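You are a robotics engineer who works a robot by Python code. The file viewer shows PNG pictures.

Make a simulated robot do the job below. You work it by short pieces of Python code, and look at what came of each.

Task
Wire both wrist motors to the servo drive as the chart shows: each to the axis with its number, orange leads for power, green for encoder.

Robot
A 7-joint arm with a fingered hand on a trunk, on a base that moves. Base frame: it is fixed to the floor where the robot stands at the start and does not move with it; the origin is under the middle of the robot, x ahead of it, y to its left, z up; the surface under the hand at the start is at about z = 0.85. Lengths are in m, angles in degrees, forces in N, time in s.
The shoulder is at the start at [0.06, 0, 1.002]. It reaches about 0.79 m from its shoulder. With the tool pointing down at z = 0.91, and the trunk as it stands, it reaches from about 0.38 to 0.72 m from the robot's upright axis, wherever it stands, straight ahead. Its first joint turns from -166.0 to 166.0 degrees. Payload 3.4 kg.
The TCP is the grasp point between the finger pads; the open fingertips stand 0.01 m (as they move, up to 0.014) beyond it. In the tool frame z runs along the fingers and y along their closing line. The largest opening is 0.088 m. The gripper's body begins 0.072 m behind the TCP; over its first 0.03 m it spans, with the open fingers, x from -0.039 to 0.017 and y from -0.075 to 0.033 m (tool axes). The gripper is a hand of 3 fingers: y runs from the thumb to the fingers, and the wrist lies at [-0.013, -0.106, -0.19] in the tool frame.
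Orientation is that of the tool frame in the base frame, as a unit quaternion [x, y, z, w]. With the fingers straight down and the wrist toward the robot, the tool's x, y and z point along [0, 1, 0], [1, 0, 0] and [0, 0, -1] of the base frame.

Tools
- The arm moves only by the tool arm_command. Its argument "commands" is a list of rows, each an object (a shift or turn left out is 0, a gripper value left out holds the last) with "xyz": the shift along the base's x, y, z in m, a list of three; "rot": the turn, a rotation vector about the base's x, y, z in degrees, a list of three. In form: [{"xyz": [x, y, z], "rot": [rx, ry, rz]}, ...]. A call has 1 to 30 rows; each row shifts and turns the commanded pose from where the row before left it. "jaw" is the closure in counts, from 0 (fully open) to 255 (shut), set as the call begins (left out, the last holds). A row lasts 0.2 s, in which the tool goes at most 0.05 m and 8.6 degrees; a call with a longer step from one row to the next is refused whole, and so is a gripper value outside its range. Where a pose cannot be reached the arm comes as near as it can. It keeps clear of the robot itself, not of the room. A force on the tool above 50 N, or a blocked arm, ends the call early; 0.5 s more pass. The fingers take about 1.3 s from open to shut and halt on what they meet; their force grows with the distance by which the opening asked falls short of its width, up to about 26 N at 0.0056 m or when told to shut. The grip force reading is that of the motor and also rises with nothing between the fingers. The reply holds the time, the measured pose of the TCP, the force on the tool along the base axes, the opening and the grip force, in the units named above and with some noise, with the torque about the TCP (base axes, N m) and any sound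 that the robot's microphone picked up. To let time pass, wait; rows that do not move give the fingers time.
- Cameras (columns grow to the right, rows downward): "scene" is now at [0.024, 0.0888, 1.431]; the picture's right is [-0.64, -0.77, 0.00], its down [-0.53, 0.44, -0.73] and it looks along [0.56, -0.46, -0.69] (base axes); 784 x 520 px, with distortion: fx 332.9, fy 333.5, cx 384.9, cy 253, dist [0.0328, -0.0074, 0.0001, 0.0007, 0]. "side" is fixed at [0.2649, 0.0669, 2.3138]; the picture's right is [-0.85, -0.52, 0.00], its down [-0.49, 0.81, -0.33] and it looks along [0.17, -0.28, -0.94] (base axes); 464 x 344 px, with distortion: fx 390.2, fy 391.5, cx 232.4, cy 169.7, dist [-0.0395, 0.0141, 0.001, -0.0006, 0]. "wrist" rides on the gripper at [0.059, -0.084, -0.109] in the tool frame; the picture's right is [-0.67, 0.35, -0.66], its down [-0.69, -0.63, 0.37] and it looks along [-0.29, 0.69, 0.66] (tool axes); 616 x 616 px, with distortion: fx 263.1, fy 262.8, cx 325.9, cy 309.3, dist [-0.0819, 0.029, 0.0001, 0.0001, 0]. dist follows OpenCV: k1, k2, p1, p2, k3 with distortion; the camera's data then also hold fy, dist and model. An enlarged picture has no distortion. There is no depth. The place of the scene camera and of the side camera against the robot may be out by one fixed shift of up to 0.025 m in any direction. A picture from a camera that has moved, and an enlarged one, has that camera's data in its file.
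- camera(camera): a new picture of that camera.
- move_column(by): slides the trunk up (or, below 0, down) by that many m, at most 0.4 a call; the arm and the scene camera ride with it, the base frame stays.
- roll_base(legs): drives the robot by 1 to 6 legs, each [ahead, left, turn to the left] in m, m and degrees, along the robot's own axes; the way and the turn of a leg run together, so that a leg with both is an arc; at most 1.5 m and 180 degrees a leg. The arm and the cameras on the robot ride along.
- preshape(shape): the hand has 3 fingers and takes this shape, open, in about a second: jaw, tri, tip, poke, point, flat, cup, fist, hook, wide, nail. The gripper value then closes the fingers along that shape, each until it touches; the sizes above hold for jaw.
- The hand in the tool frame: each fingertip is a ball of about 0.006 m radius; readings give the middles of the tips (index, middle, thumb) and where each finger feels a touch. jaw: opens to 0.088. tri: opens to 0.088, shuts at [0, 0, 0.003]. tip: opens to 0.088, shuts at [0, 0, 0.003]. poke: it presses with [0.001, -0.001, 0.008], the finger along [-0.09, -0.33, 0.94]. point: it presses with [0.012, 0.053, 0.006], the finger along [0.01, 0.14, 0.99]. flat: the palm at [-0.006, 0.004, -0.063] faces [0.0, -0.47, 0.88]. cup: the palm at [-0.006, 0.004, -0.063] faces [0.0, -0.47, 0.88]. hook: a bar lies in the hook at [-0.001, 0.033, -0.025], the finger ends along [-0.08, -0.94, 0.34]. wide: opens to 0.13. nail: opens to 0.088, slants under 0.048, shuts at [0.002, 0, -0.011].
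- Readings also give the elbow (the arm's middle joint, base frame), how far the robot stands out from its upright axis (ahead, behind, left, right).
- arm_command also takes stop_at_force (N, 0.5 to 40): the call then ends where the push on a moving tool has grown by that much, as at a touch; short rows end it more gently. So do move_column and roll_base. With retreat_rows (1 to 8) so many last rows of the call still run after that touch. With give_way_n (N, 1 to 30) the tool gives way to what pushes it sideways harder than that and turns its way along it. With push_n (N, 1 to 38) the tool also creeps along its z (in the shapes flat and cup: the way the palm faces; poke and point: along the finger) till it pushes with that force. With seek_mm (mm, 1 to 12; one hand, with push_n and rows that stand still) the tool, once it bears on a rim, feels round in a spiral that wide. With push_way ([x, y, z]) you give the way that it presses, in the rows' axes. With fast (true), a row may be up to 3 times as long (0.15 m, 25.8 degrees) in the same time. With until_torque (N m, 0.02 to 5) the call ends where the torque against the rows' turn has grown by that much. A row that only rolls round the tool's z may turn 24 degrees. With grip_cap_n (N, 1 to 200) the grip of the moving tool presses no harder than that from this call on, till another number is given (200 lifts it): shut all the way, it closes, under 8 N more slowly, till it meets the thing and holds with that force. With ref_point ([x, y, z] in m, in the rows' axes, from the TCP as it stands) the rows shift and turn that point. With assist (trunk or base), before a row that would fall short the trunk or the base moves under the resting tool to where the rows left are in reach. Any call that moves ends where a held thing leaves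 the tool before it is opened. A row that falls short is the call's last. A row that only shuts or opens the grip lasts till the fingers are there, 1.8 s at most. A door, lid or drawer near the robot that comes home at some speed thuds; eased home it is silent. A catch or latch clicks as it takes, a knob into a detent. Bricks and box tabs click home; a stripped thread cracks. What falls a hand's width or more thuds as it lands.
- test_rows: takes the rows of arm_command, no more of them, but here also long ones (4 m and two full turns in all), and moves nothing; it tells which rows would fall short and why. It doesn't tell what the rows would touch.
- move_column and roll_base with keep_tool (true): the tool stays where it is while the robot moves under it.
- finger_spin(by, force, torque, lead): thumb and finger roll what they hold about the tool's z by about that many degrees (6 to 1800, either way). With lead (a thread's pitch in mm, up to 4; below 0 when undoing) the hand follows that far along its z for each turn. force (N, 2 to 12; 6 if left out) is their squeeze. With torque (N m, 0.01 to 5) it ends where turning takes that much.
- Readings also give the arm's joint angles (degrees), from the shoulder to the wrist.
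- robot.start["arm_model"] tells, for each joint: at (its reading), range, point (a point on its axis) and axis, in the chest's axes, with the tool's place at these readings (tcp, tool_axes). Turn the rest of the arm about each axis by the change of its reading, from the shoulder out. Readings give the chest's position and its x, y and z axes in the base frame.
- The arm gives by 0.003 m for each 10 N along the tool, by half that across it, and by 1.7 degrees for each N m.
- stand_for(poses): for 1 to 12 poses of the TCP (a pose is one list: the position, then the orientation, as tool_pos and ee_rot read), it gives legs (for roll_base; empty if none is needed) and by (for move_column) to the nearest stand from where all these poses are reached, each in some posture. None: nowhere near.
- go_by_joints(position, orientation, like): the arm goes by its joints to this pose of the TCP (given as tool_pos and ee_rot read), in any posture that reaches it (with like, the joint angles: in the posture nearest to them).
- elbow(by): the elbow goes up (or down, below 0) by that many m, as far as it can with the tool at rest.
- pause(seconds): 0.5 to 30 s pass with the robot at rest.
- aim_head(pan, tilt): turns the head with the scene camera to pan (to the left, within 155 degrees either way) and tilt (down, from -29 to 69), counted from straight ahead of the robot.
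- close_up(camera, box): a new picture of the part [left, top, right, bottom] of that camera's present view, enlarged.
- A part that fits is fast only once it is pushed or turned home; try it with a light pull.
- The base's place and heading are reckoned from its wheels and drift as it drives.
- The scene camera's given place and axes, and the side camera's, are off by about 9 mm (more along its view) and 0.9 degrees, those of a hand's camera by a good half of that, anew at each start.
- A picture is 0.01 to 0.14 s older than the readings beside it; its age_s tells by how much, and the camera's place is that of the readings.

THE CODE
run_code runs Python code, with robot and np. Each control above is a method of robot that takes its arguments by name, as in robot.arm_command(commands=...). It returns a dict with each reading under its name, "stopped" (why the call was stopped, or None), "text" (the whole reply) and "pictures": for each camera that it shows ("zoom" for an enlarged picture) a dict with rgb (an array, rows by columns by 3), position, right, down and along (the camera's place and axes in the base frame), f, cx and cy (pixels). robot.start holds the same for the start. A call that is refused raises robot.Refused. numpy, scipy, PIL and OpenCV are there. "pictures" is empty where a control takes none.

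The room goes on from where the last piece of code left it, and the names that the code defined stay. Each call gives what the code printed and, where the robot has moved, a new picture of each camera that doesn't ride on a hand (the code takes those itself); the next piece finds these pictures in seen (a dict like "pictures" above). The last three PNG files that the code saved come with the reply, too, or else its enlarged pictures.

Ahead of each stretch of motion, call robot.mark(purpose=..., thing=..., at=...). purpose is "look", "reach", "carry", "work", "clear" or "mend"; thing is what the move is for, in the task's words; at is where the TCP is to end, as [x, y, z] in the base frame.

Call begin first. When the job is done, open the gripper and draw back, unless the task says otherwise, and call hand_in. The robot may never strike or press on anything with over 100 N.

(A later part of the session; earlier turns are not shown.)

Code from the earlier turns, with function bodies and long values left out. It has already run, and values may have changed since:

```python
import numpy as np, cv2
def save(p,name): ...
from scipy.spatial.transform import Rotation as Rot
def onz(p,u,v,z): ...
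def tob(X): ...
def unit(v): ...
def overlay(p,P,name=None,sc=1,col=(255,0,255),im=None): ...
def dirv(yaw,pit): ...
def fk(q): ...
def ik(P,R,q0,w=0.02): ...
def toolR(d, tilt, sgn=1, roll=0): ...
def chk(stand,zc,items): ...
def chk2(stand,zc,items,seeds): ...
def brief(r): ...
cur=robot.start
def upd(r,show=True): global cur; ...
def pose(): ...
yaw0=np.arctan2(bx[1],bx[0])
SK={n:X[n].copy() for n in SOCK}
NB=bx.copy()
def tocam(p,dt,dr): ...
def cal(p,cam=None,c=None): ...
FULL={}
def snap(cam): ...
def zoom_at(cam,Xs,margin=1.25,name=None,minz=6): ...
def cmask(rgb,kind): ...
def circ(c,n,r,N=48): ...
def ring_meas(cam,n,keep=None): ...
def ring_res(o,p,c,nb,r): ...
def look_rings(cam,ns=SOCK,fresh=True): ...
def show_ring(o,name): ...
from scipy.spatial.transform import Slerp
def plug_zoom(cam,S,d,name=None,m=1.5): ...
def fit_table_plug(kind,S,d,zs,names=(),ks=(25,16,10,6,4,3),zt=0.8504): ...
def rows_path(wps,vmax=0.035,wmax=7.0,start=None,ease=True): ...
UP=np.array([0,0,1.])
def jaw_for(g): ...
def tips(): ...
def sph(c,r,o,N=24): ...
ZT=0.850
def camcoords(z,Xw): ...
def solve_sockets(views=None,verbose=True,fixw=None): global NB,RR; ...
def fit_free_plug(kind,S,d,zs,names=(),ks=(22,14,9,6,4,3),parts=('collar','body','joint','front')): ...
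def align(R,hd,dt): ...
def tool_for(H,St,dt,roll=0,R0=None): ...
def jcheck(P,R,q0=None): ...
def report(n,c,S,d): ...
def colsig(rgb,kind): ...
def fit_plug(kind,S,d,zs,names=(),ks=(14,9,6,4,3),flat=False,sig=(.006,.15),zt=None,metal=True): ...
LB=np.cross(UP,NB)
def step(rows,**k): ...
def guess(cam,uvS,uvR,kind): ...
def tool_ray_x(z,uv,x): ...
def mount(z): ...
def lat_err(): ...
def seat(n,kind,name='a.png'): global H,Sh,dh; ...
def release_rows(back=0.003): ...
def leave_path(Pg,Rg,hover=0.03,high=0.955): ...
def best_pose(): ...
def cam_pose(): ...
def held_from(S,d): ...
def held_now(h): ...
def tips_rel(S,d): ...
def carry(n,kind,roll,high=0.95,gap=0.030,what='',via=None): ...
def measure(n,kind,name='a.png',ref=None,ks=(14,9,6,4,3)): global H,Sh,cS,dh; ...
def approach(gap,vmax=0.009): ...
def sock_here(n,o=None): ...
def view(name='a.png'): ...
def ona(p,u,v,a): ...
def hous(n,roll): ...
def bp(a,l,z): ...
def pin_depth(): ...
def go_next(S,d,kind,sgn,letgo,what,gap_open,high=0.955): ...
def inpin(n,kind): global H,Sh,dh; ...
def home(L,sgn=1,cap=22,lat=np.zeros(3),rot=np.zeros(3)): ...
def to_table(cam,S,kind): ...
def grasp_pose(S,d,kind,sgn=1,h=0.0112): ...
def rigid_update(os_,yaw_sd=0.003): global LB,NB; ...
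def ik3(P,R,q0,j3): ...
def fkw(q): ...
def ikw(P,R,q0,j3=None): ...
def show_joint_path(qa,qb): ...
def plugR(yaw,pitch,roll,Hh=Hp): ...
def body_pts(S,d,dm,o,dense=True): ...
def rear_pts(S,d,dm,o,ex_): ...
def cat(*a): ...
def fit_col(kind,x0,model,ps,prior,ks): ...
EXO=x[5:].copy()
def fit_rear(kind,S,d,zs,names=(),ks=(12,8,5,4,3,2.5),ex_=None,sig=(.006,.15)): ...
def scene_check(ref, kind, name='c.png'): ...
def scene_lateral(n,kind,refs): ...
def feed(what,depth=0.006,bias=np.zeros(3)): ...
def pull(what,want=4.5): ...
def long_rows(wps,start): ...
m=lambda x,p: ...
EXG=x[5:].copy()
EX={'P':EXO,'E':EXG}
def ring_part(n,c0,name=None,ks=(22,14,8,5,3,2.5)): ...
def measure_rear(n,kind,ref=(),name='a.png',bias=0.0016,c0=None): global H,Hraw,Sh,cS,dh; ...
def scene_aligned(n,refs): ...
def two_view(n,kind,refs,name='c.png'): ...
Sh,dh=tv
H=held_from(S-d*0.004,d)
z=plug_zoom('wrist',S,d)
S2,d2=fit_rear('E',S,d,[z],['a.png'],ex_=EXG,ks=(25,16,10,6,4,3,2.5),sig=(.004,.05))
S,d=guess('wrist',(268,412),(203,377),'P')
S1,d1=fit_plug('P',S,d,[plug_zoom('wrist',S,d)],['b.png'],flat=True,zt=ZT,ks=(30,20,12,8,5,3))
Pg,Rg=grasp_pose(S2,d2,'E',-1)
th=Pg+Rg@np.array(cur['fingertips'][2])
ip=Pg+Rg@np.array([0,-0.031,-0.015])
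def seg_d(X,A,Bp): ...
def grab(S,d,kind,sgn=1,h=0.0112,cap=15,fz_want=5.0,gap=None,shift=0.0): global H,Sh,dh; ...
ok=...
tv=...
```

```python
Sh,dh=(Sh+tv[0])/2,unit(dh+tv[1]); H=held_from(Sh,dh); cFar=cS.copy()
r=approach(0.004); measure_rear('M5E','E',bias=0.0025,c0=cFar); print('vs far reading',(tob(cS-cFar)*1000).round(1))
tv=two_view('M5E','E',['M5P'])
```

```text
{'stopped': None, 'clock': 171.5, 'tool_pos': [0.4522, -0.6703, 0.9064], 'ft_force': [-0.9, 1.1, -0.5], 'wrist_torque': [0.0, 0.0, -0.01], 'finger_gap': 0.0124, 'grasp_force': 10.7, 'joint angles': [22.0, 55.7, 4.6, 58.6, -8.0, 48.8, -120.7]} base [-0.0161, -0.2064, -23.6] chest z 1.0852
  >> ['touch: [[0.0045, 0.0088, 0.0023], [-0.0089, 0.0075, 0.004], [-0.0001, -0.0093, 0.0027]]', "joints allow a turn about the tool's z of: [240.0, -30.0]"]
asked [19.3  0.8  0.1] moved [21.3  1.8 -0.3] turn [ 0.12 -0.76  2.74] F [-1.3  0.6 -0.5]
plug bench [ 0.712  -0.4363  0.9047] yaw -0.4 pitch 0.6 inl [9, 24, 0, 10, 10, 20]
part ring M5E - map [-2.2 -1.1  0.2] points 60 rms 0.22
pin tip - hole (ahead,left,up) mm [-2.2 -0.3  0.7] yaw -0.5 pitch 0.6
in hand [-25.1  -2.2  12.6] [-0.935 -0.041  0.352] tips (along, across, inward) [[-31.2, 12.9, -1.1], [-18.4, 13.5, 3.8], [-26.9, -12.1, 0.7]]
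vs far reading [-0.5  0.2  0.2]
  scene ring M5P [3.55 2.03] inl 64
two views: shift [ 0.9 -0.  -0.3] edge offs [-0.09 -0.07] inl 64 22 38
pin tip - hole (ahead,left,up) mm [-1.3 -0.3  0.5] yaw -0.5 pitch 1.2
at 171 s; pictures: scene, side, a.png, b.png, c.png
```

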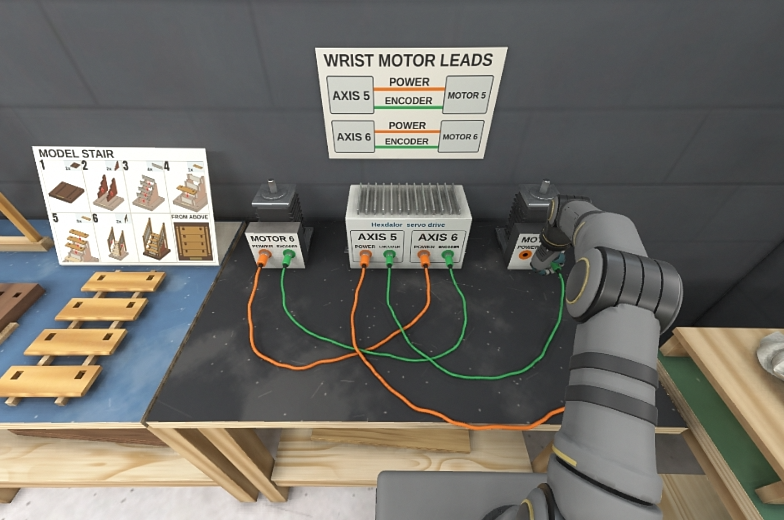

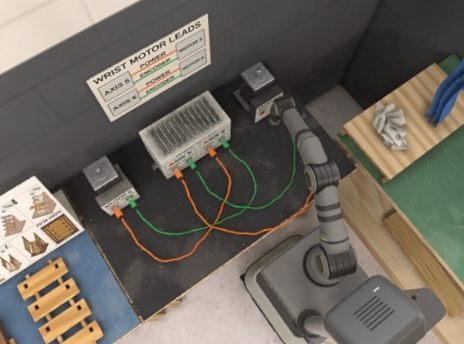

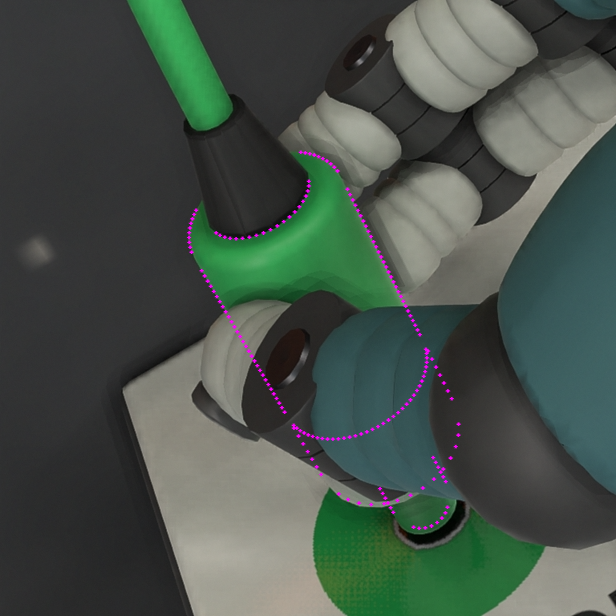

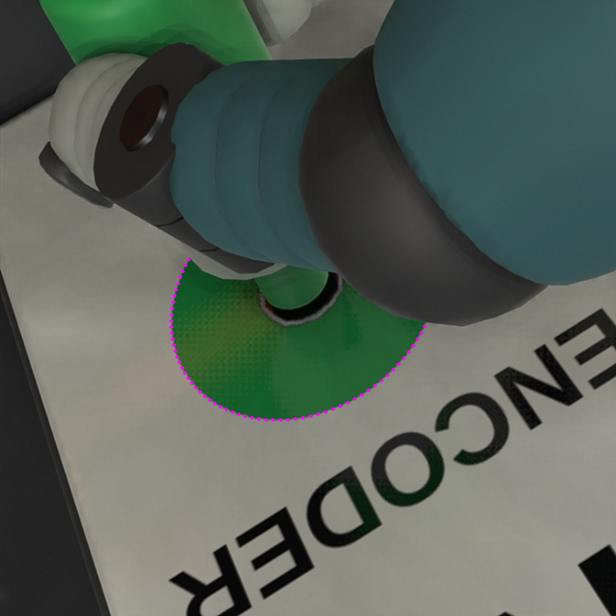

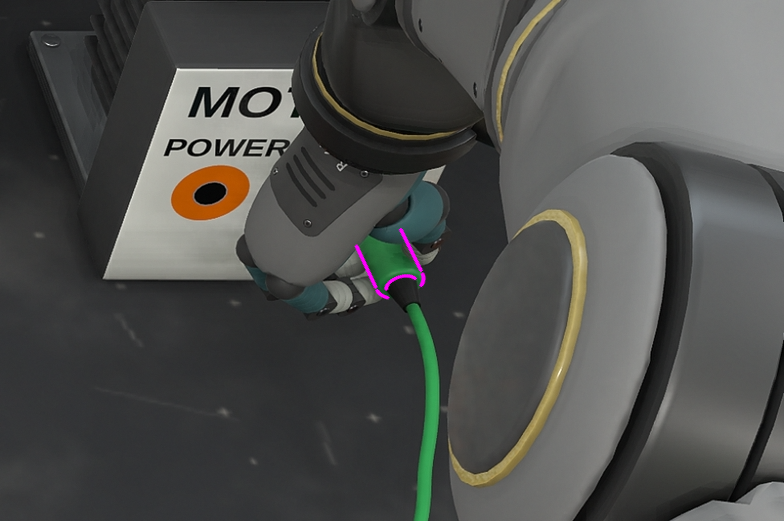

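```python
Sh,dh=(Sh+tv[0])/2,unit(dh+tv[1]); H=held_from(Sh,dh)
r=feed('push the green plug into the ENCODER socket of motor 5',depth=0.0065); print(r['fingertips'])
measure_rear('M5E','E',bias=0.0022,c0=cS)
```

```text
{'stopped': "stopped in row 5: the force on the tool changed by as much as was asked; the commanded pose now lies on the row's line, as far along as the tool got", 'clock': 173.3, 'tool_pos': [0.4575, -0.6711, 0.9054], 'ft_force': [-1.4, -0.6, -0.2], 'wrist_torque': [-0.01, -0.07, -0.05], 'finger_gap': 0.0124, 'grasp_force': 14.8, 'joint angles': [21.5, 57.5, 4.5, 55.5, -8.1, 50.1, -120.3]} base [-0.0161, -0.2064, -23.6] chest z 1.0852
  >> ['touch: [[0.0048, 0.0088, 0.0034], [-0.0086, 0.0072, 0.004], [0.0014, -0.0089, 0.0031]]', "joints allow a turn about the tool's z of: [230.0, -30.0]", "stopped in row 5: the force on the tool changed by as much as was asked; the commanded pose now lies on the row's line, as far along as the tool got"]
asked [ 8.2  0.3 -0.6] moved [ 5.2  1.4 -1. ] turn [-0.    0.06 -0.15] F [-1.  -1.1 -0.2]
[[0.0054, 0.0126, 0.0037], [-0.0095, 0.0114, 0.0027], [0.0014, -0.0138, 0.0019]]
plug bench [ 0.7191 -0.4361  0.9036] yaw -1.2 pitch 1.6 inl [9, 23, 0, 9, 10, 19]
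part ring M5E - map [-0.7 -1.3 -0.1] points 58 rms 0.24
pin tip - hole (ahead,left,up) mm [ 3.5 -0.  -0.2] yaw -1.4 pitch 1.6
in hand [-24.5  -2.8  12.5] [-0.935 -0.062  0.35 ] tips (along, across, inward) [[-32.0, 13.4, -2.3], [-18.3, 13.1, 3.9], [-27.2, -12.7, 0.8]]
at 173 s; pictures: scene, side, a.png, b.png
```

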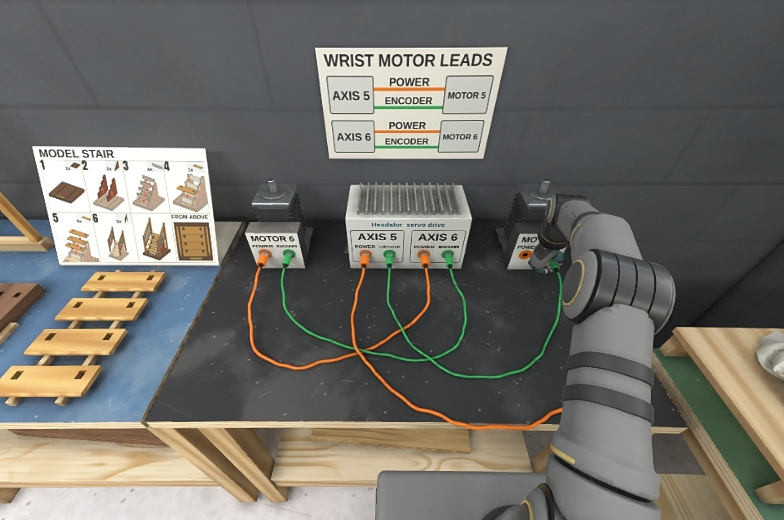

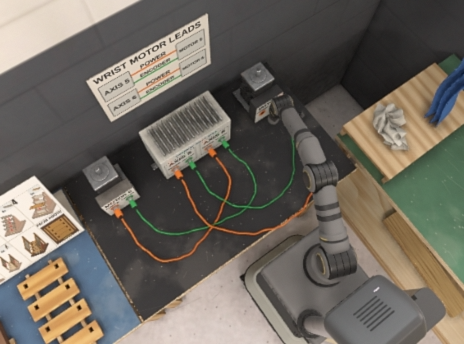

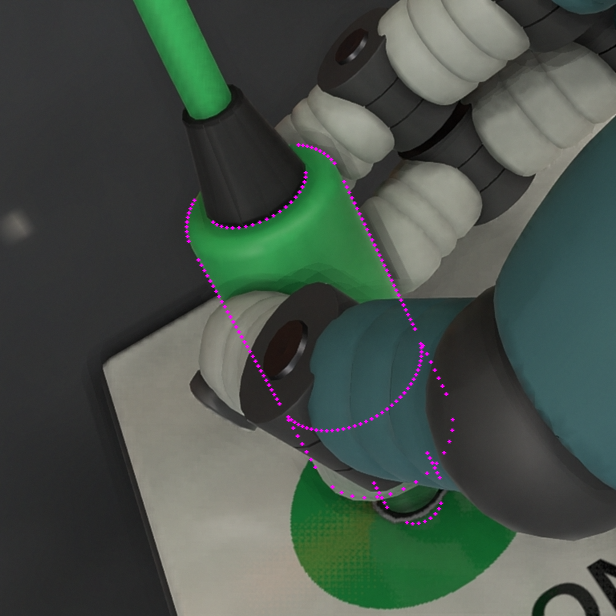

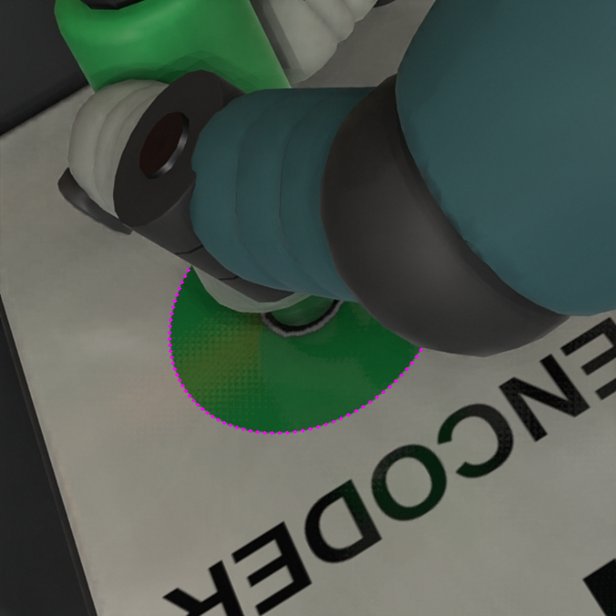

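```python
def home2(L,cap=24,counter=2.4,stop=20):
    P,R=cam_pose(); sgn=1 if H[1][0]>0 else -1; u=unit(-R[:,2]-NB*(-R[:,2]@NB)); n=int(np.ceil(L/0.0023))
    w=np.cross(dh,NB); tip=Sh+dh*0.0105; lat=np.cross(w,P-tip)
    rows=[{'xyz':(NB*0.0005+lat*0.7).tolist(),'rot':np.degrees(w).tolist()}]+[{'xyz':(NB*(L-0.0005)/n-R[:,1]*0.0008/n).tolist(),'rot':(-u*sgn*counter/n).tolist()}]*n
    r=step(rows,stop_at_force=stop,grip_cap_n=cap); print(r['fingertips']); return r
r=home2(0.018)
if 'snap' in r['text']:
    r=pull('light pull on the green plug in motor 5',want=3.5)
else:
    snap('wrist'); S,d=held_now(H); H=held_from(S-d*0.004,d); measure_rear('M5E','E',bias=0.0022,c0=cS)
```

```text
{'stopped': None, 'clock': 175.8, 'tool_pos': [0.4691, -0.6769, 0.9074], 'ft_force': [-13.6, 8.8, 0.5], 'wrist_torque': [0.07, 0.08, 0.02], 'finger_gap': 0.0101, 'grasp_force': 24.1, 'joint angles': [20.5, 66.8, 5.2, 38.0, -8.7, 61.9, -124.0]} base [-0.0161, -0.2064, -23.6] chest z 1.0865
  >> ['touch: [[0.0043, 0.0089, 0.0035], [-0.0076, 0.0068, 0.0044], [0.0034, -0.0089, 0.0017]]', "joints allow a turn about the tool's z of: [220.0, 0.0]", 'heard: snap']
asked [18.  -1.1  1.3] moved [13.  -0.6  2. ] turn [-0.11  3.65  2.99] F [-16.    2.6   0.5]
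[[0.0052, 0.0113, 0.0032], [-0.008, 0.0099, 0.0031], [0.0044, -0.012, 0.0025]]
{'stopped': None, 'clock': 177.1, 'tool_pos': [0.4655, -0.6762, 0.9074], 'ft_force': [3.5, -2.6, 0.6], 'wrist_torque': [-0.02, -0.12, -0.04], 'finger_gap': 0.0099, 'grasp_force': 23.7, 'joint angles': [21.3, 62.7, 5.3, 45.2, -8.6, 57.9, -123.9]} base [-0.0158, -0.2065, -23.6] chest z 1.0851
  >> ['touch: [[0.0042, 0.0096, 0.0032], [-0.0079, 0.007, 0.0041], [0.0003, -0.0085, 0.002]]', "joints allow a turn about the tool's z of: [230.0, -10.0]"]
asked [-11.7  -0.    0. ] moved [-3.6 -0.8  0. ] turn [-0.01 -0.67  0.  ] F [ 4.2 -1.   0.6]
at 177 s; pictures: scene, side, b.png
```

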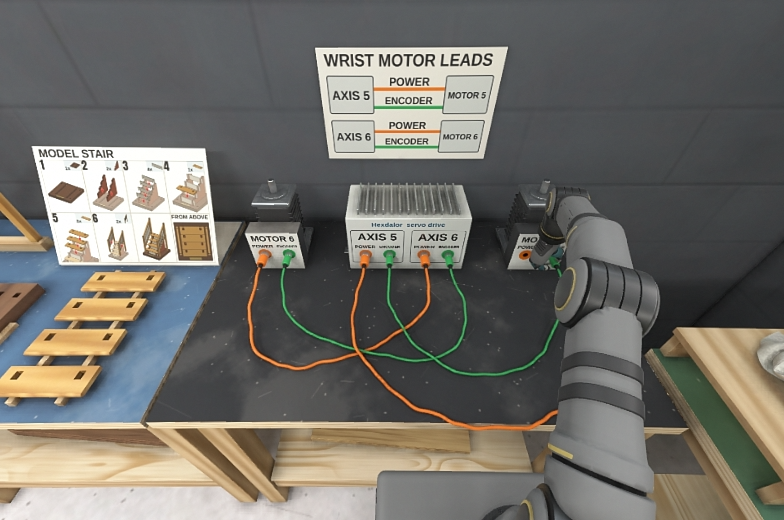

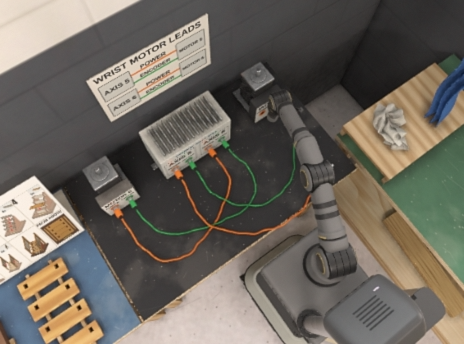

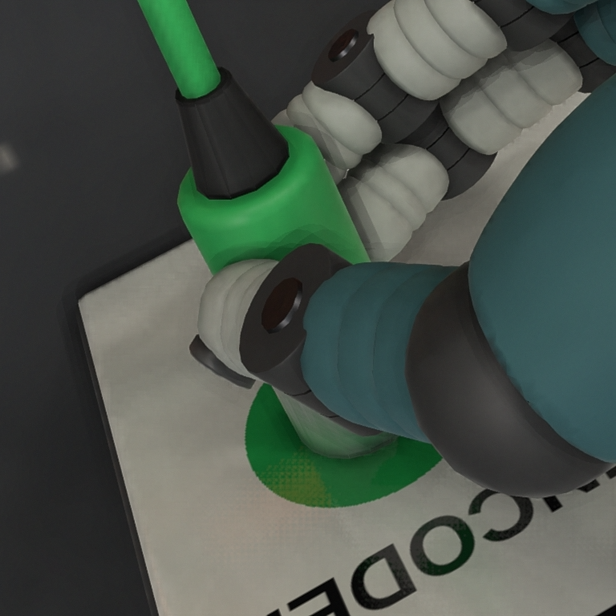

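```python
S1=S1.copy(); S1[2]=0.861
Pg,Rg=grasp_pose(S1,d1,'P',-1); Hq=(Rg.T@(S1-Pg),Rg.T@d1)
rows=release_rows(0.002)+leave_path(Pg,Rg,high=0.95); okk=None
for ro in (-42,-35):
    Pt,Rt=tool_for(Hq,SK['M5P']-NB*0.033,NB,ro); sl=Slerp([0,1],Rot.from_matrix([Rg,Rt]))
    t=robot.test_rows(commands=rows+[{'xyz':[0,0,-0.03]}]+long_rows([(Pg+UP*0.022,Rg),(bp(0.53,-0.39,0.94),sl(0.5).as_matrix()),(Pt,Rt),(Pt+NB*0.05,Rt)],(Pg,Rg))); print(ro,jcheck(*tool_for(Hq,SK['M5P']+NB*0.005,NB,ro),q0=[20,60,0,50,20,60,-120]),t['text'].split('\n')[0])
    if 'every row' in t['text']: okk=ro
if okk is not None and go_next(S1,d1,'P',-1,'let go of the green plug in motor 5',"free plug of axis 5's orange power lead",0.035,high=0.95):
    w=snap('wrist'); save(w,'b.png')
    S1n,d1n=fit_rear('P',S1,d1,[plug_zoom('wrist',S1,d1)],['a.png'],ex_=EXO,ks=(30,20,12,8,5,3,2.5),sig=(.006,.08))
    snap('scene'); zoom_at('scene',[SK['M5P']+LB*0.04,SK['M5E'],SK['M5E']-NB*0.06],1.2,'c.png');
```

```text
-42 (array([  14.,   58.,   -0.,   53.,    0.,   54., -116.]), np.float64(0.0)) every row is in reach
-35 (array([  17.,   60.,   -0.,   49.,    9.,   59., -121.]), np.float64(0.0)) every row is in reach
17
every row is in reach
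fingertips at the last pose, as now bent (base frame): [[0.189, -0.56, 0.856], [0.187, -0.571, 0.859], [0.166, -0.56, 0.857]]
{'stopped': None, 'clock': 178.1, 'tool_pos': [0.4643, -0.6765, 0.9066], 'ft_force': [-0.2, 0.3, -0.3], 'wrist_torque': [0.0, 0.0, -0.02], 'finger_gap': 0.027, 'grasp_force': 0.0, 'joint angles': [21.1, 63.1, 5.2, 44.4, -8.7, 58.5, -123.9]} base [-0.0161, -0.2064, -23.6] chest z 1.0852
  >> ["joints allow a turn about the tool's z of: [230.0, -10.0]"]
asked [2. 0. 0.] moved [-1.  -0.8 -0.8] turn [ 0.04  0.36 -0.13] F [-0.3  0.2 -0.3]
{'stopped': None, 'clock': 181.8, 'tool_pos': [0.1778, -0.5621, 0.8914], 'ft_force': [-0.3, 0.1, 0.2], 'wrist_torque': [-0.01, 0.02, 0.01], 'finger_gap': 0.0344, 'grasp_force': 0.1, 'joint angles': [76.9, 14.5, 18.7, 137.2, 84.2, 27.4, -159.0]} base [-0.016, -0.2064, -23.6] chest z 1.087
  >> ["joints allow a turn about the tool's z of: [10.0, -190.0]"]
asked [-308.3  -10.5  -16.2] moved [-308.3  -10.4  -15.2] turn [ 41.22 -30.55 -75.81] F [-0.3 -0.   0.2]
plug bench [ 0.4013 -0.4707  0.8616] yaw -73.8 pitch 0.1 inl [30, 30, 24, 10, 10, 20]
at 182 s; pictures: scene, side, b.png, a.png, c.png
```

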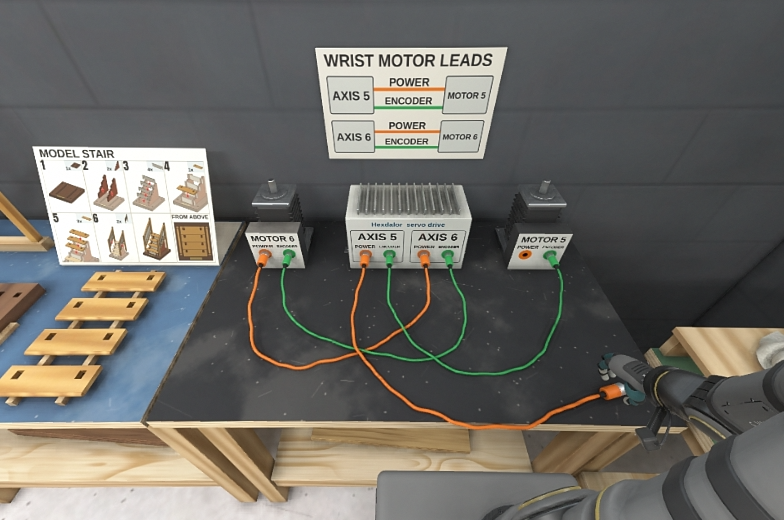

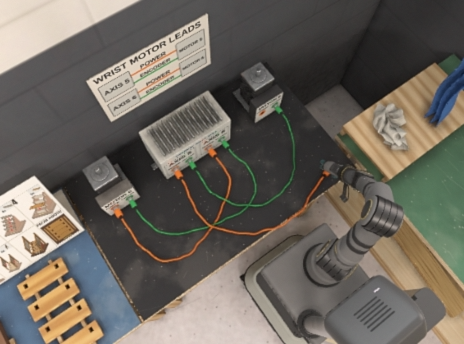

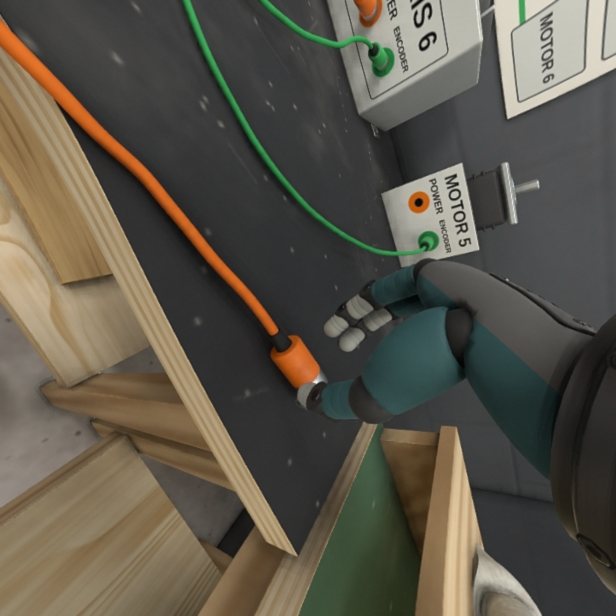

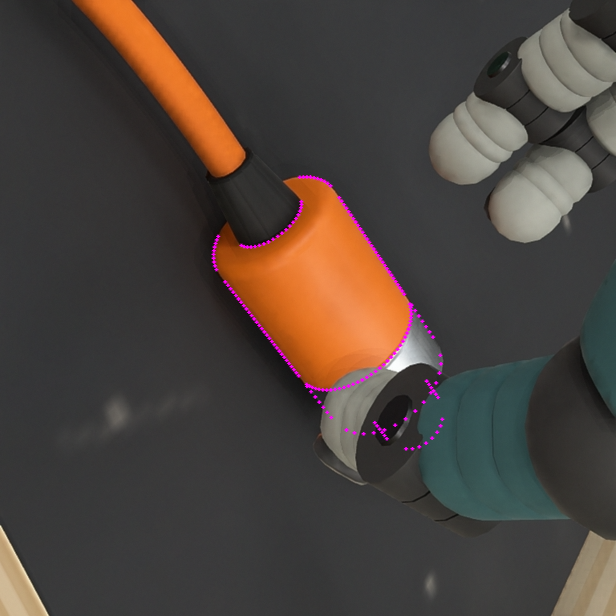

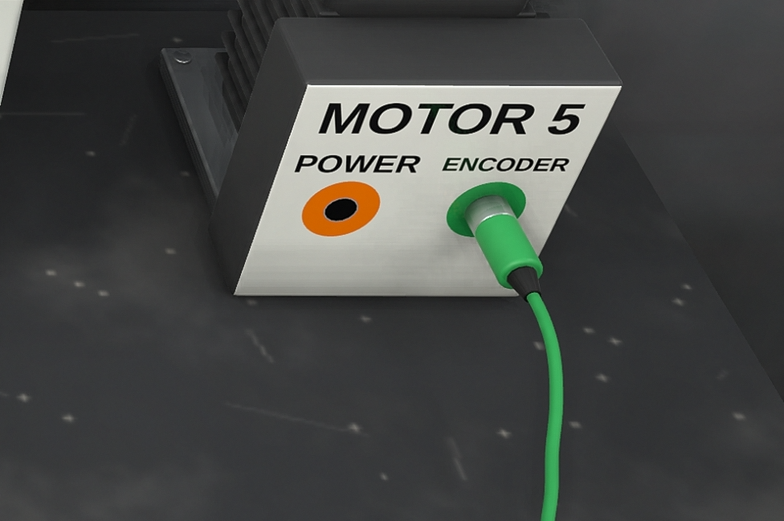

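```python
S1,d1=S1n,d1n
Pg,Rg=grasp_pose(S1,d1,'P',-1); Hq=(Rg.T@(S1-Pg),Rg.T@unit([d1[0],d1[1],0]))
Pt,Rt=tool_for(Hq,SK['M5P']-NB*0.033,NB,-38); sl=Slerp([0,1],Rot.from_matrix([Rg,Rt]))
VIA=[(bp(0.48,-0.41,0.935),0.35),(bp(0.60,-0.37,0.935),0.85)]
rows=rows_path([(Pg,Rg)],vmax=0.014)+rows_path([(Pg+UP*0.022,sl(0.03).as_matrix())]+[(p_,sl(f_).as_matrix()) for p_,f_ in VIA]+[(Pt,Rt)],start=(Pg,Rg))
t=robot.test_rows(commands=rows+[{'xyz':(NB*0.049).tolist()}]); print(t['text'])
if 'every row' in t['text']: grab(S1,d1,'P',sgn=-1,h=0.0115,cap=16,fz_want=4.0)
```

```text
every row is in reach
fingertips at the last pose, as now bent (base frame): [[0.506, -0.613, 0.887], [0.519, -0.616, 0.892], [0.496, -0.648, 0.92]]
{'stopped': None, 'clock': 183.1, 'tool_pos': [0.1821, -0.5614, 0.862], 'ft_force': [0.4, 0.7, 4.4], 'wrist_torque': [0.02, -0.13, 0.02], 'finger_gap': 0.0348, 'grasp_force': 0.0, 'joint angles': [62.3, 20.5, 4.9, 136.6, 98.7, 29.6, -172.6]} base [-0.0161, -0.2064, -23.6] chest z 1.0868
  >> ['touch: [[0.0086, 0.025, 0.01], -, -]', "joints allow a turn about the tool's z of: [0.0, -190.0]"]
asked [  4.7   1.  -30.4] moved [  3.7   2.4 -29.4] turn [-0.51 -0.32 -0.31] F [0.1 0.8 4.4]
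tip heights [ 8.4 11.6 10. ]
{'stopped': None, 'clock': 185.6, 'tool_pos': [0.1823, -0.5614, 0.8618], 'ft_force': [0.3, 0.4, 3.0], 'wrist_torque': [0.0, -0.06, 0.04], 'finger_gap': 0.0157, 'grasp_force': 16.4, 'joint angles': [62.2, 20.5, 4.9, 136.6, 98.8, 29.5, -172.7]} base [-0.0161, -0.2064, -23.6] chest z 1.0867
  >> ['mean force: [0.92, 0.15, 3.78]', 'touch: [[0.006, 0.0107, 0.0044], [-0.008, 0.01, 0.0036], [-0.0003, -0.0118, 0.0015]]', "joints allow a turn about the tool's z of: [0.0, -190.0]"]
asked [0. 0. 0.] moved [ 0.2  0.1 -0.2] turn [-0.05  0.15 -0.03] F [0.1 0.5 3. ]
[[0.0054, 0.0131, 0.0022], [-0.0089, 0.0134, 0.003], [0.0, -0.015, 0.002]] tip heights [ 8.1 11.8  9.9]
plug bench [ 0.4017 -0.4701  0.8611] yaw -75.6 pitch -0.5 inl [8, 29, 0, 10, 10, 20]
in hand [-27.4  -0.7  11. ] [-0.947 -0.031  0.32 ] tips (along, across, inward) [[-34.3, 12.8, -2.2], [-20.5, 13.5, 1.6], [-28.4, -15.2, -0.3]]
at 186 s; pictures: scene, side, a.png
```

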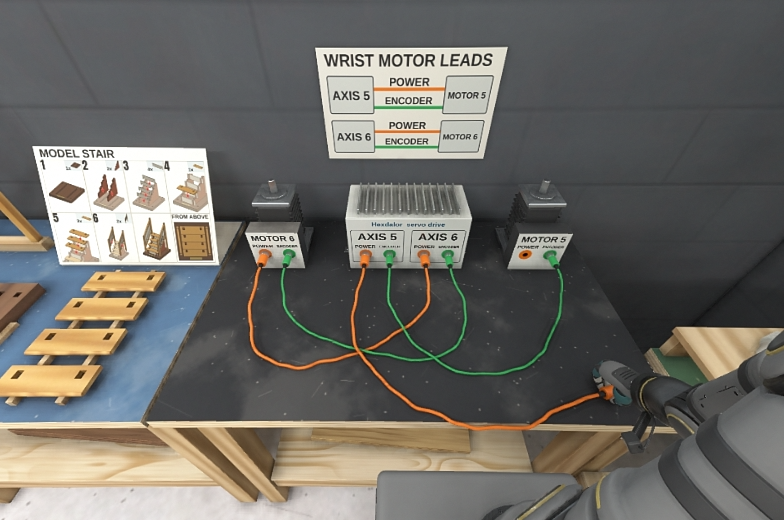

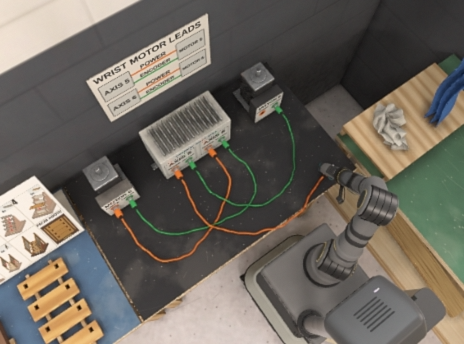

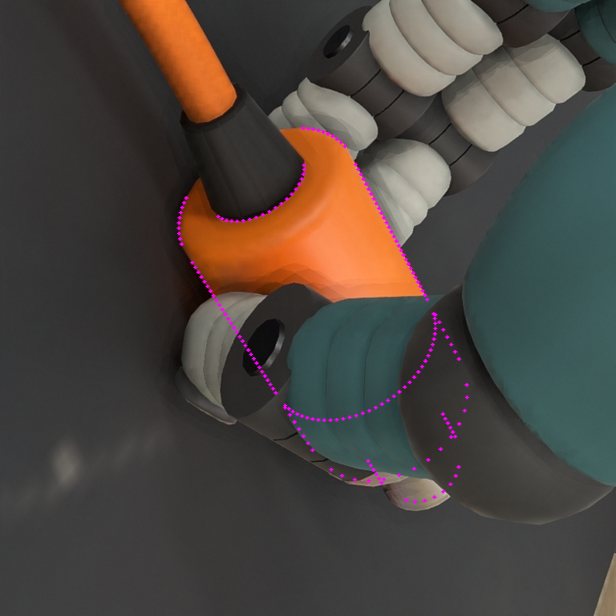

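```python
ok=carry('M5P','P',-38,what='orange power plug to the POWER socket of motor 5',via=VIA,gap=0.033)
if ok:
    measure_rear('M5P','P',bias=0.002); save(FULL['wrist'],'w.png')
    try: tv=two_view('M5P','P',['A6E','M5E'])
    except Exception as e_: print(e_); tv=None
```

```text
home posture (array([  16.,   58.,    0.,   52.,    5.,   57., -121.]), np.float64(0.0))
13 rows
every row is in reach
fingertips at the last pose, as now bent (base frame): [[0.5, -0.619, 0.895], [0.513, -0.622, 0.898], [0.496, -0.64, 0.914]]
{'stopped': None, 'clock': 188.9, 'tool_pos': [0.4592, -0.6088, 0.9067], 'ft_force': [0.1, -0.3, -1.0], 'wrist_torque': [0.0, 0.0, -0.02], 'finger_gap': 0.0156, 'grasp_force': 11.4, 'joint angles': [18.7, 49.6, 2.5, 67.5, 3.7, 50.0, -122.1]} base [-0.0161, -0.2064, -23.6] chest z 1.0859
  >> ['touch: [[0.0056, 0.0109, 0.002], [-0.009, 0.0101, 0.0034], [-0.0005, -0.0117, 0.0022]]', "joints allow a turn about the tool's z of: [260.0, -60.0]"]
asked [271.9  68.1  45.4] moved [272.6  67.9  44.9] turn [-32.94  24.67  72.91] F [ 0.2 -0.2 -1. ]
[[0.0058, 0.0138, 0.0029], [-0.0089, 0.0134, 0.003], [-0.0006, -0.0161, 0.0028]]
plug bench [ 0.6966 -0.3741  0.9053] yaw -1.3 pitch -2.4 inl [9, 28, 0, 10, 10, 20]
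part ring M5P - map [-0.1  0.   0.4] points 74 rms 0.28
pin tip - hole (ahead,left,up) mm [-19.2  -1.3   0. ] yaw -1.4 pitch -2.4
in hand [-26.   -1.7  10.9] [-0.93  -0.023  0.368] tips (along, across, inward) [[-32.8, 14.7, -4.2], [-19.1, 14.6, 1.1], [-26.2, -15.0, -1.8]]
  scene ring A6E [ 1.26 -0.13] inl 52
  scene ring M5E [ 1.03 -0.21] inl 35
two views: shift [ 0.3 -0.   0.2] edge offs [-0.13 -0.15] inl 70 25 20
pin tip - hole (ahead,left,up) mm [-18.9  -1.4   0.3] yaw -1.5 pitch -2.1
at 189 s; pictures: scene, side, b.png, w.png, c.png
```

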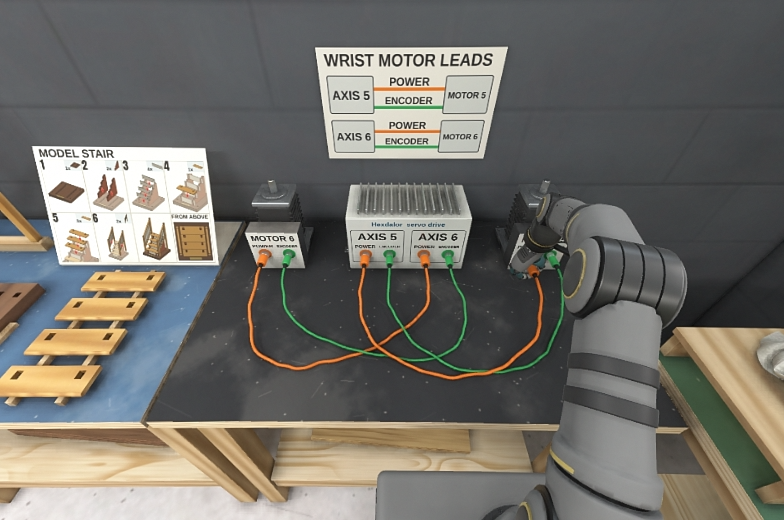

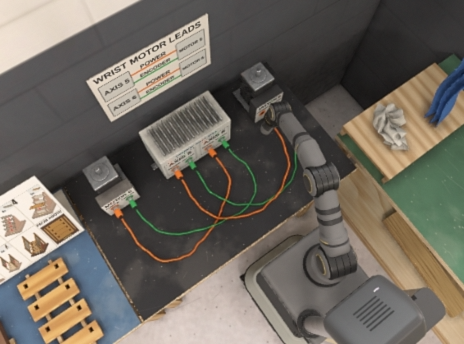

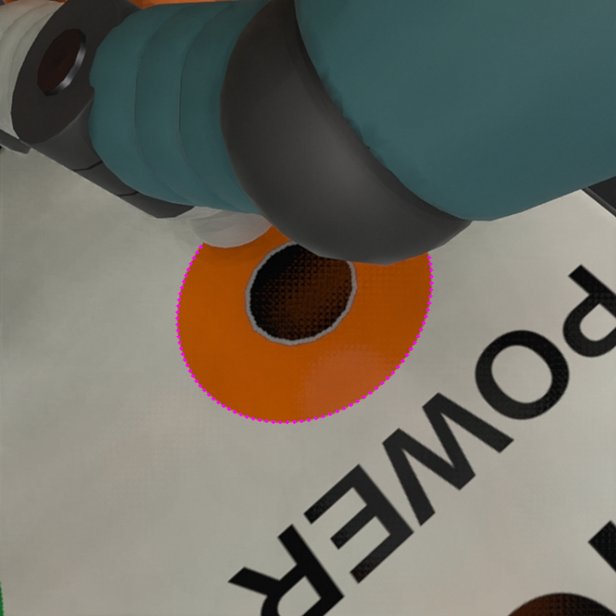

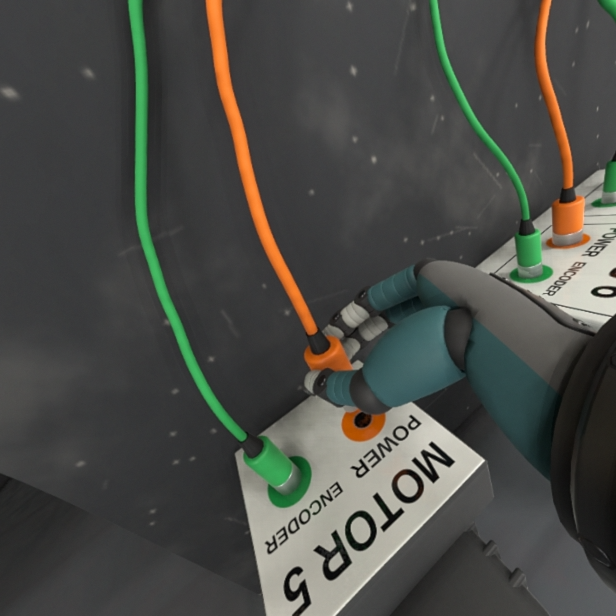

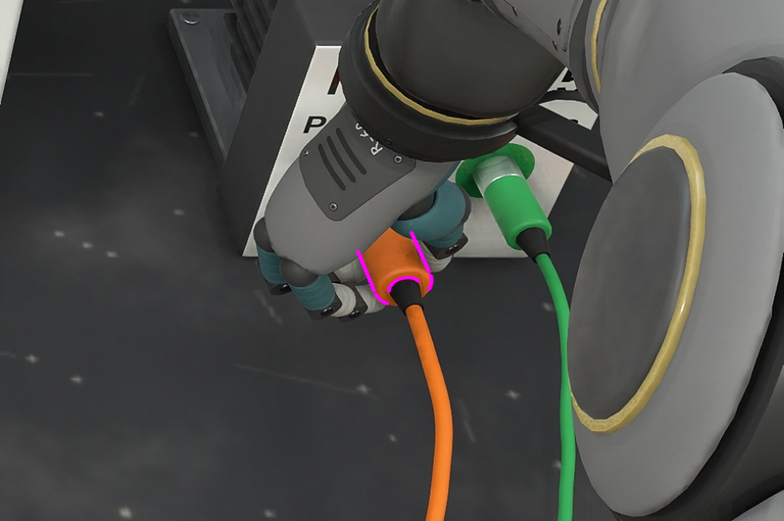

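```python
Sh,dh=(Sh+tv[0])/2,unit(dh+tv[1]); H=held_from(Sh,dh); cFar=cS.copy()
r=approach(0.0045); measure_rear('M5P','P',bias=0.002,c0=cFar); print('vs far reading',(tob(cS-cFar)*1000).round(1))
tv=two_view('M5P','P',['A6E','M5E'])
```

```text
{'stopped': None, 'clock': 190.1, 'tool_pos': [0.4732, -0.6148, 0.9035], 'ft_force': [-0.2, 0.5, -0.7], 'wrist_torque': [0.0, -0.02, 0.02], 'finger_gap': 0.0162, 'grasp_force': 11.0, 'joint angles': [19.1, 51.8, 3.5, 64.6, 3.9, 49.0, -123.8]} base [-0.0161, -0.2064, -23.6] chest z 1.0859
  >> ['touch: [[0.0046, 0.0085, 0.0022], [-0.0091, 0.0099, 0.004], [0.0006, -0.0121, 0.0012]]', "joints allow a turn about the tool's z of: [250.0, -50.0]"]
asked [14.5  0.4 -1.7] moved [15.2  0.1 -3.2] turn [ 0.15 -1.87  1.34] F [-0.4  0.4 -0.7]
plug bench [ 0.7096 -0.3743  0.9027] yaw -0.1 pitch -1.0 inl [9, 28, 0, 10, 9, 19]
part ring M5P - map [-1.9 -0.5 -0.3] points 56 rms 0.19
pin tip - hole (ahead,left,up) mm [-4.5 -0.8 -1.6] yaw -0.2 pitch -1.0
in hand [-26.   -1.5  11.1] [-0.926 -0.021  0.376] tips (along, across, inward) [[-32.8, 14.7, -4.3], [-19.2, 14.5, 1.1], [-26.3, -15.1, -1.8]]
vs far reading [-1.8 -0.6 -0.7]
  scene ring A6E [2.26 2.22] inl 52
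  scene ring M5E [2.81 2.18] inl 46
two views: shift [ 0.2 -0.   0.3] edge offs [-0.14 -0.18] inl 69 24 33
pin tip - hole (ahead,left,up) mm [-4.3 -0.8 -1.2] yaw -0.3 pitch -0.6
at 190 s; pictures: scene, side, a.png, b.png, c.png
```

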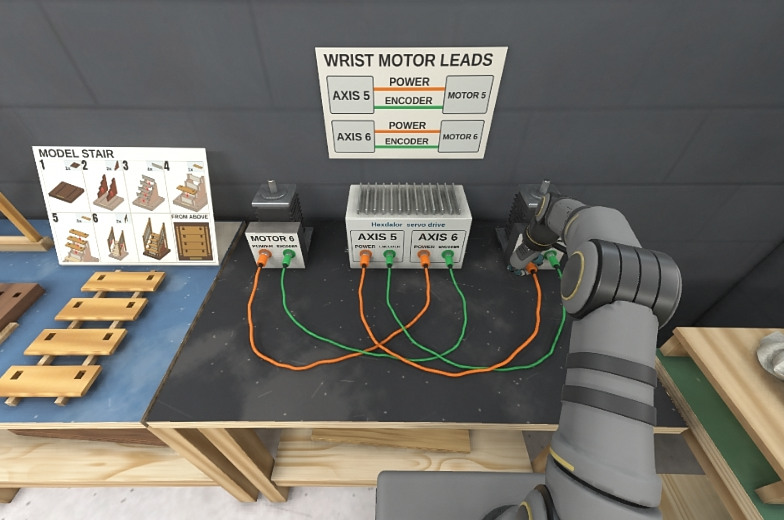

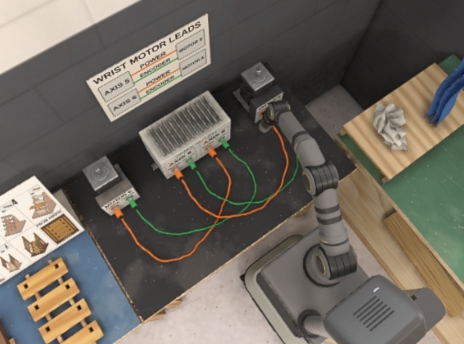

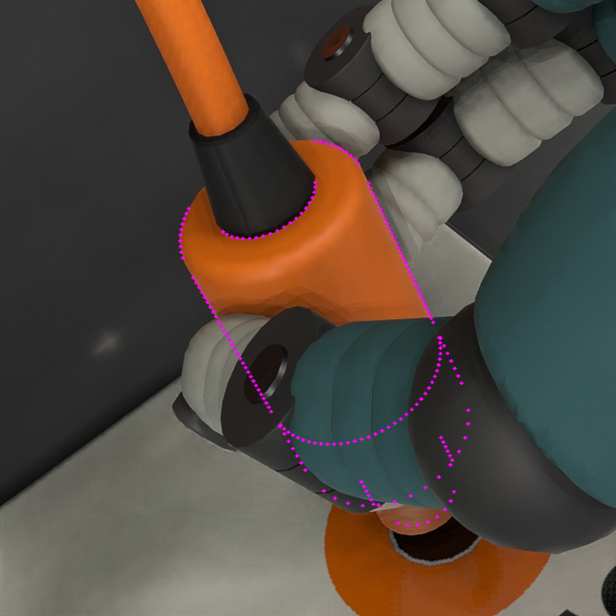

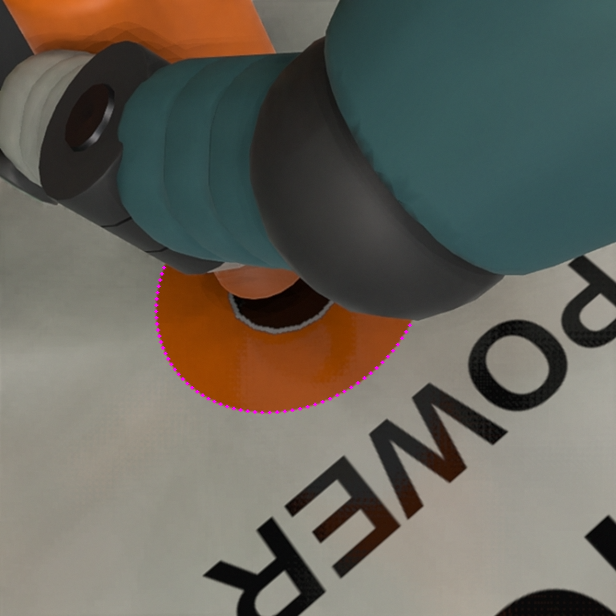

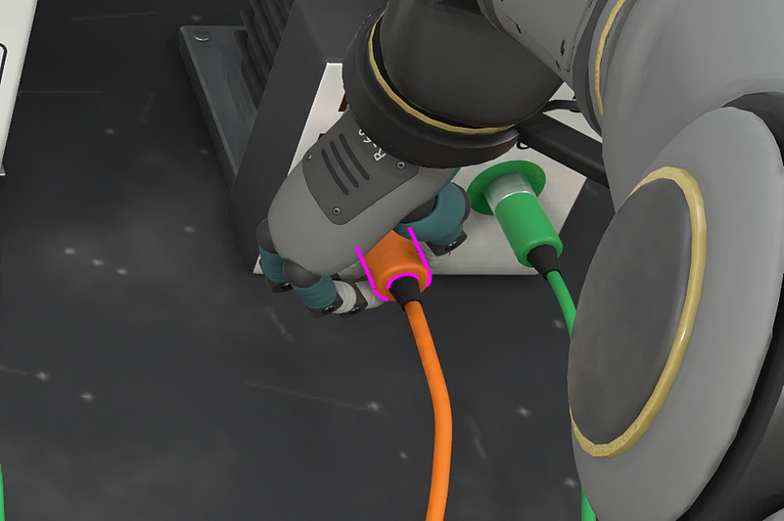

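```python
Sh,dh=(Sh+tv[0])/2,unit(dh+tv[1]); H=held_from(Sh,dh)
r=feed('push the orange plug into the POWER socket of motor 5',depth=0.0065); print(r['fingertips'])
measure_rear('M5P','P',bias=0.002,c0=cS)
```

```text
{'stopped': "stopped in row 7: the force on the tool changed by as much as was asked; the commanded pose now lies on the row's line, as far along as the tool got", 'clock': 192.3, 'tool_pos': [0.4812, -0.6174, 0.9061], 'ft_force': [0.8, -0.1, 0.2], 'wrist_torque': [-0.03, -0.03, 0.0], 'finger_gap': 0.016, 'grasp_force': 16.1, 'joint angles': [18.6, 53.7, 3.4, 60.8, 3.7, 50.7, -123.2]} base [-0.016, -0.2064, -23.6] chest z 1.0859
  >> ['touch: [[0.005, 0.0095, 0.0022], [-0.0077, 0.0108, 0.003], [0.0, -0.0117, 0.0026]]', "joints allow a turn about the tool's z of: [240.0, -40.0]", "stopped in row 7: the force on the tool changed by as much as was asked; the commanded pose now lies on the row's line, as far along as the tool got"]
asked [10.9  0.8  1.4] moved [8.4 0.8 2.6] turn [ 0.   -0.07  0.15] F [0.8 0.2 0.2]
[[0.0059, 0.012, 0.0031], [-0.0089, 0.0134, 0.003], [0.0018, -0.0148, 0.003]]
plug bench [ 0.7184 -0.3737  0.9044] yaw -0.7 pitch -2.0 inl [9, 28, 0, 10, 9, 19]
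part ring M5P - map [-1.5 -1.   0.8] points 48 rms 0.17
pin tip - hole (ahead,left,up) mm [ 4.   0.2 -1.2] yaw -0.8 pitch -2.0
in hand [-25.4  -1.5  11.5] [-0.918 -0.016  0.396] tips (along, across, inward) [[-32.3, 13.0, -4.7], [-18.7, 14.6, 1.3], [-28.1, -13.8, -3.0]]
at 192 s; pictures: scene, side, a.png, b.png
```

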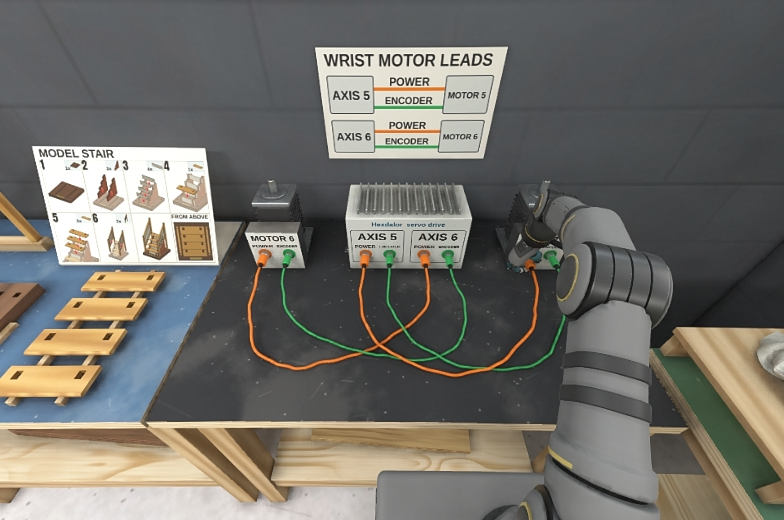

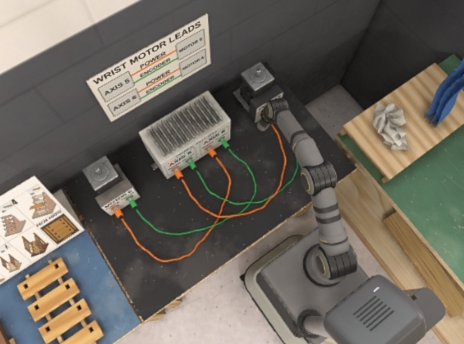

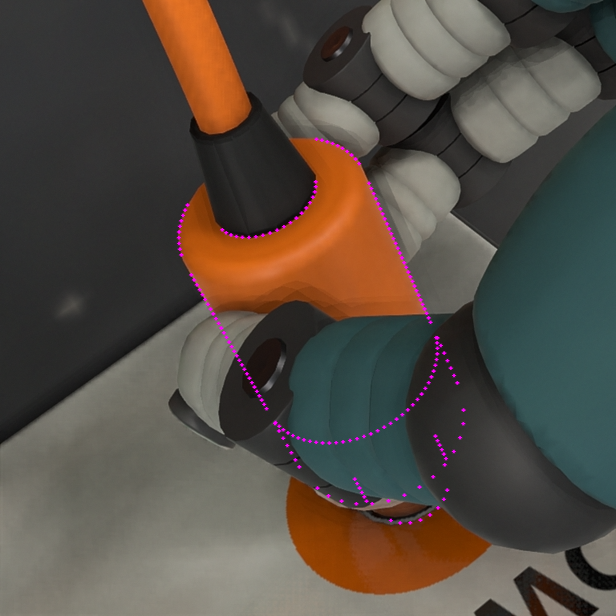

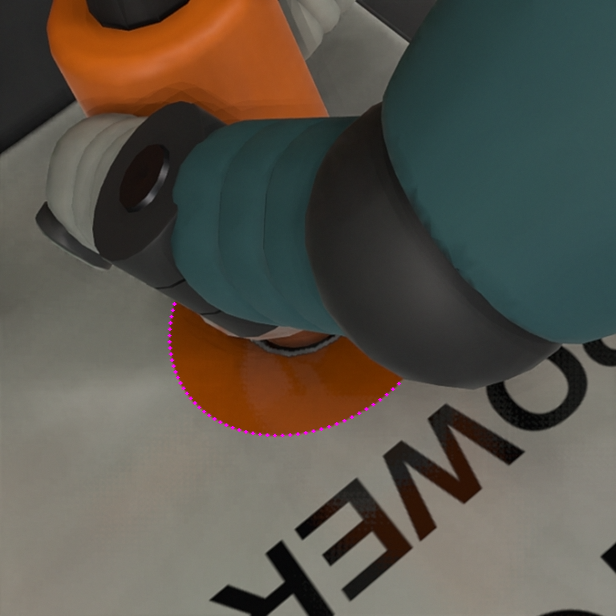

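```python
r=home2(0.0172,cap=23)
if 'snap' in r['text']:
    r=pull('light pull on the orange plug in motor 5',want=4.0)
else:
    snap('wrist'); S,d=held_now(H); H=held_from(S-d*0.004,d); measure_rear('M5P','P',bias=0.002,c0=cS)
```

```text
{'stopped': None, 'clock': 194.8, 'tool_pos': [0.4915, -0.6225, 0.9052], 'ft_force': [-12.0, 6.1, -1.7], 'wrist_torque': [0.04, 0.03, 0.0], 'finger_gap': 0.0143, 'grasp_force': 23.6, 'joint angles': [19.0, 57.3, 4.4, 54.7, 3.5, 53.3, -125.5]} base [-0.0161, -0.2064, -23.6] chest z 1.0861
  >> ['touch: [[0.0072, 0.0104, 0.0038], [-0.0086, 0.0101, 0.0028], [0.0036, -0.0105, 0.0018]]', "joints allow a turn about the tool's z of: [230.0, -20.0]", 'heard: snap']
asked [17.2 -1.  -0.5] moved [11.5 -0.5 -0.9] turn [ 0.1  -0.41  2.5 ] F [-13.4   0.8  -1.7]
[[0.0068, 0.0136, 0.003], [-0.0079, 0.0131, 0.0031], [0.0028, -0.014, 0.0014]]
{'stopped': None, 'clock': 196.1, 'tool_pos': [0.4894, -0.623, 0.9056], 'ft_force': [3.3, -0.8, -1.9], 'wrist_torque': [0.02, -0.05, -0.06], 'finger_gap': 0.0142, 'grasp_force': 23.0, 'joint angles': [19.6, 55.2, 4.8, 58.3, 3.8, 51.3, -126.1]} base [-0.0159, -0.2065, -23.6] chest z 1.0862
  >> ['touch: [[0.0062, 0.0093, 0.0027], [-0.0087, 0.0103, 0.0035], [0.0003, -0.011, 0.0018]]', "joints allow a turn about the tool's z of: [240.0, -30.0]"]
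asked [-10.5  -0.    0. ] moved [-1.7 -1.3  0.4] turn [-0.08 -0.59 -0.1 ] F [ 3.3  0.6 -1.9]
at 196 s; pictures: scene, side, b.png
```

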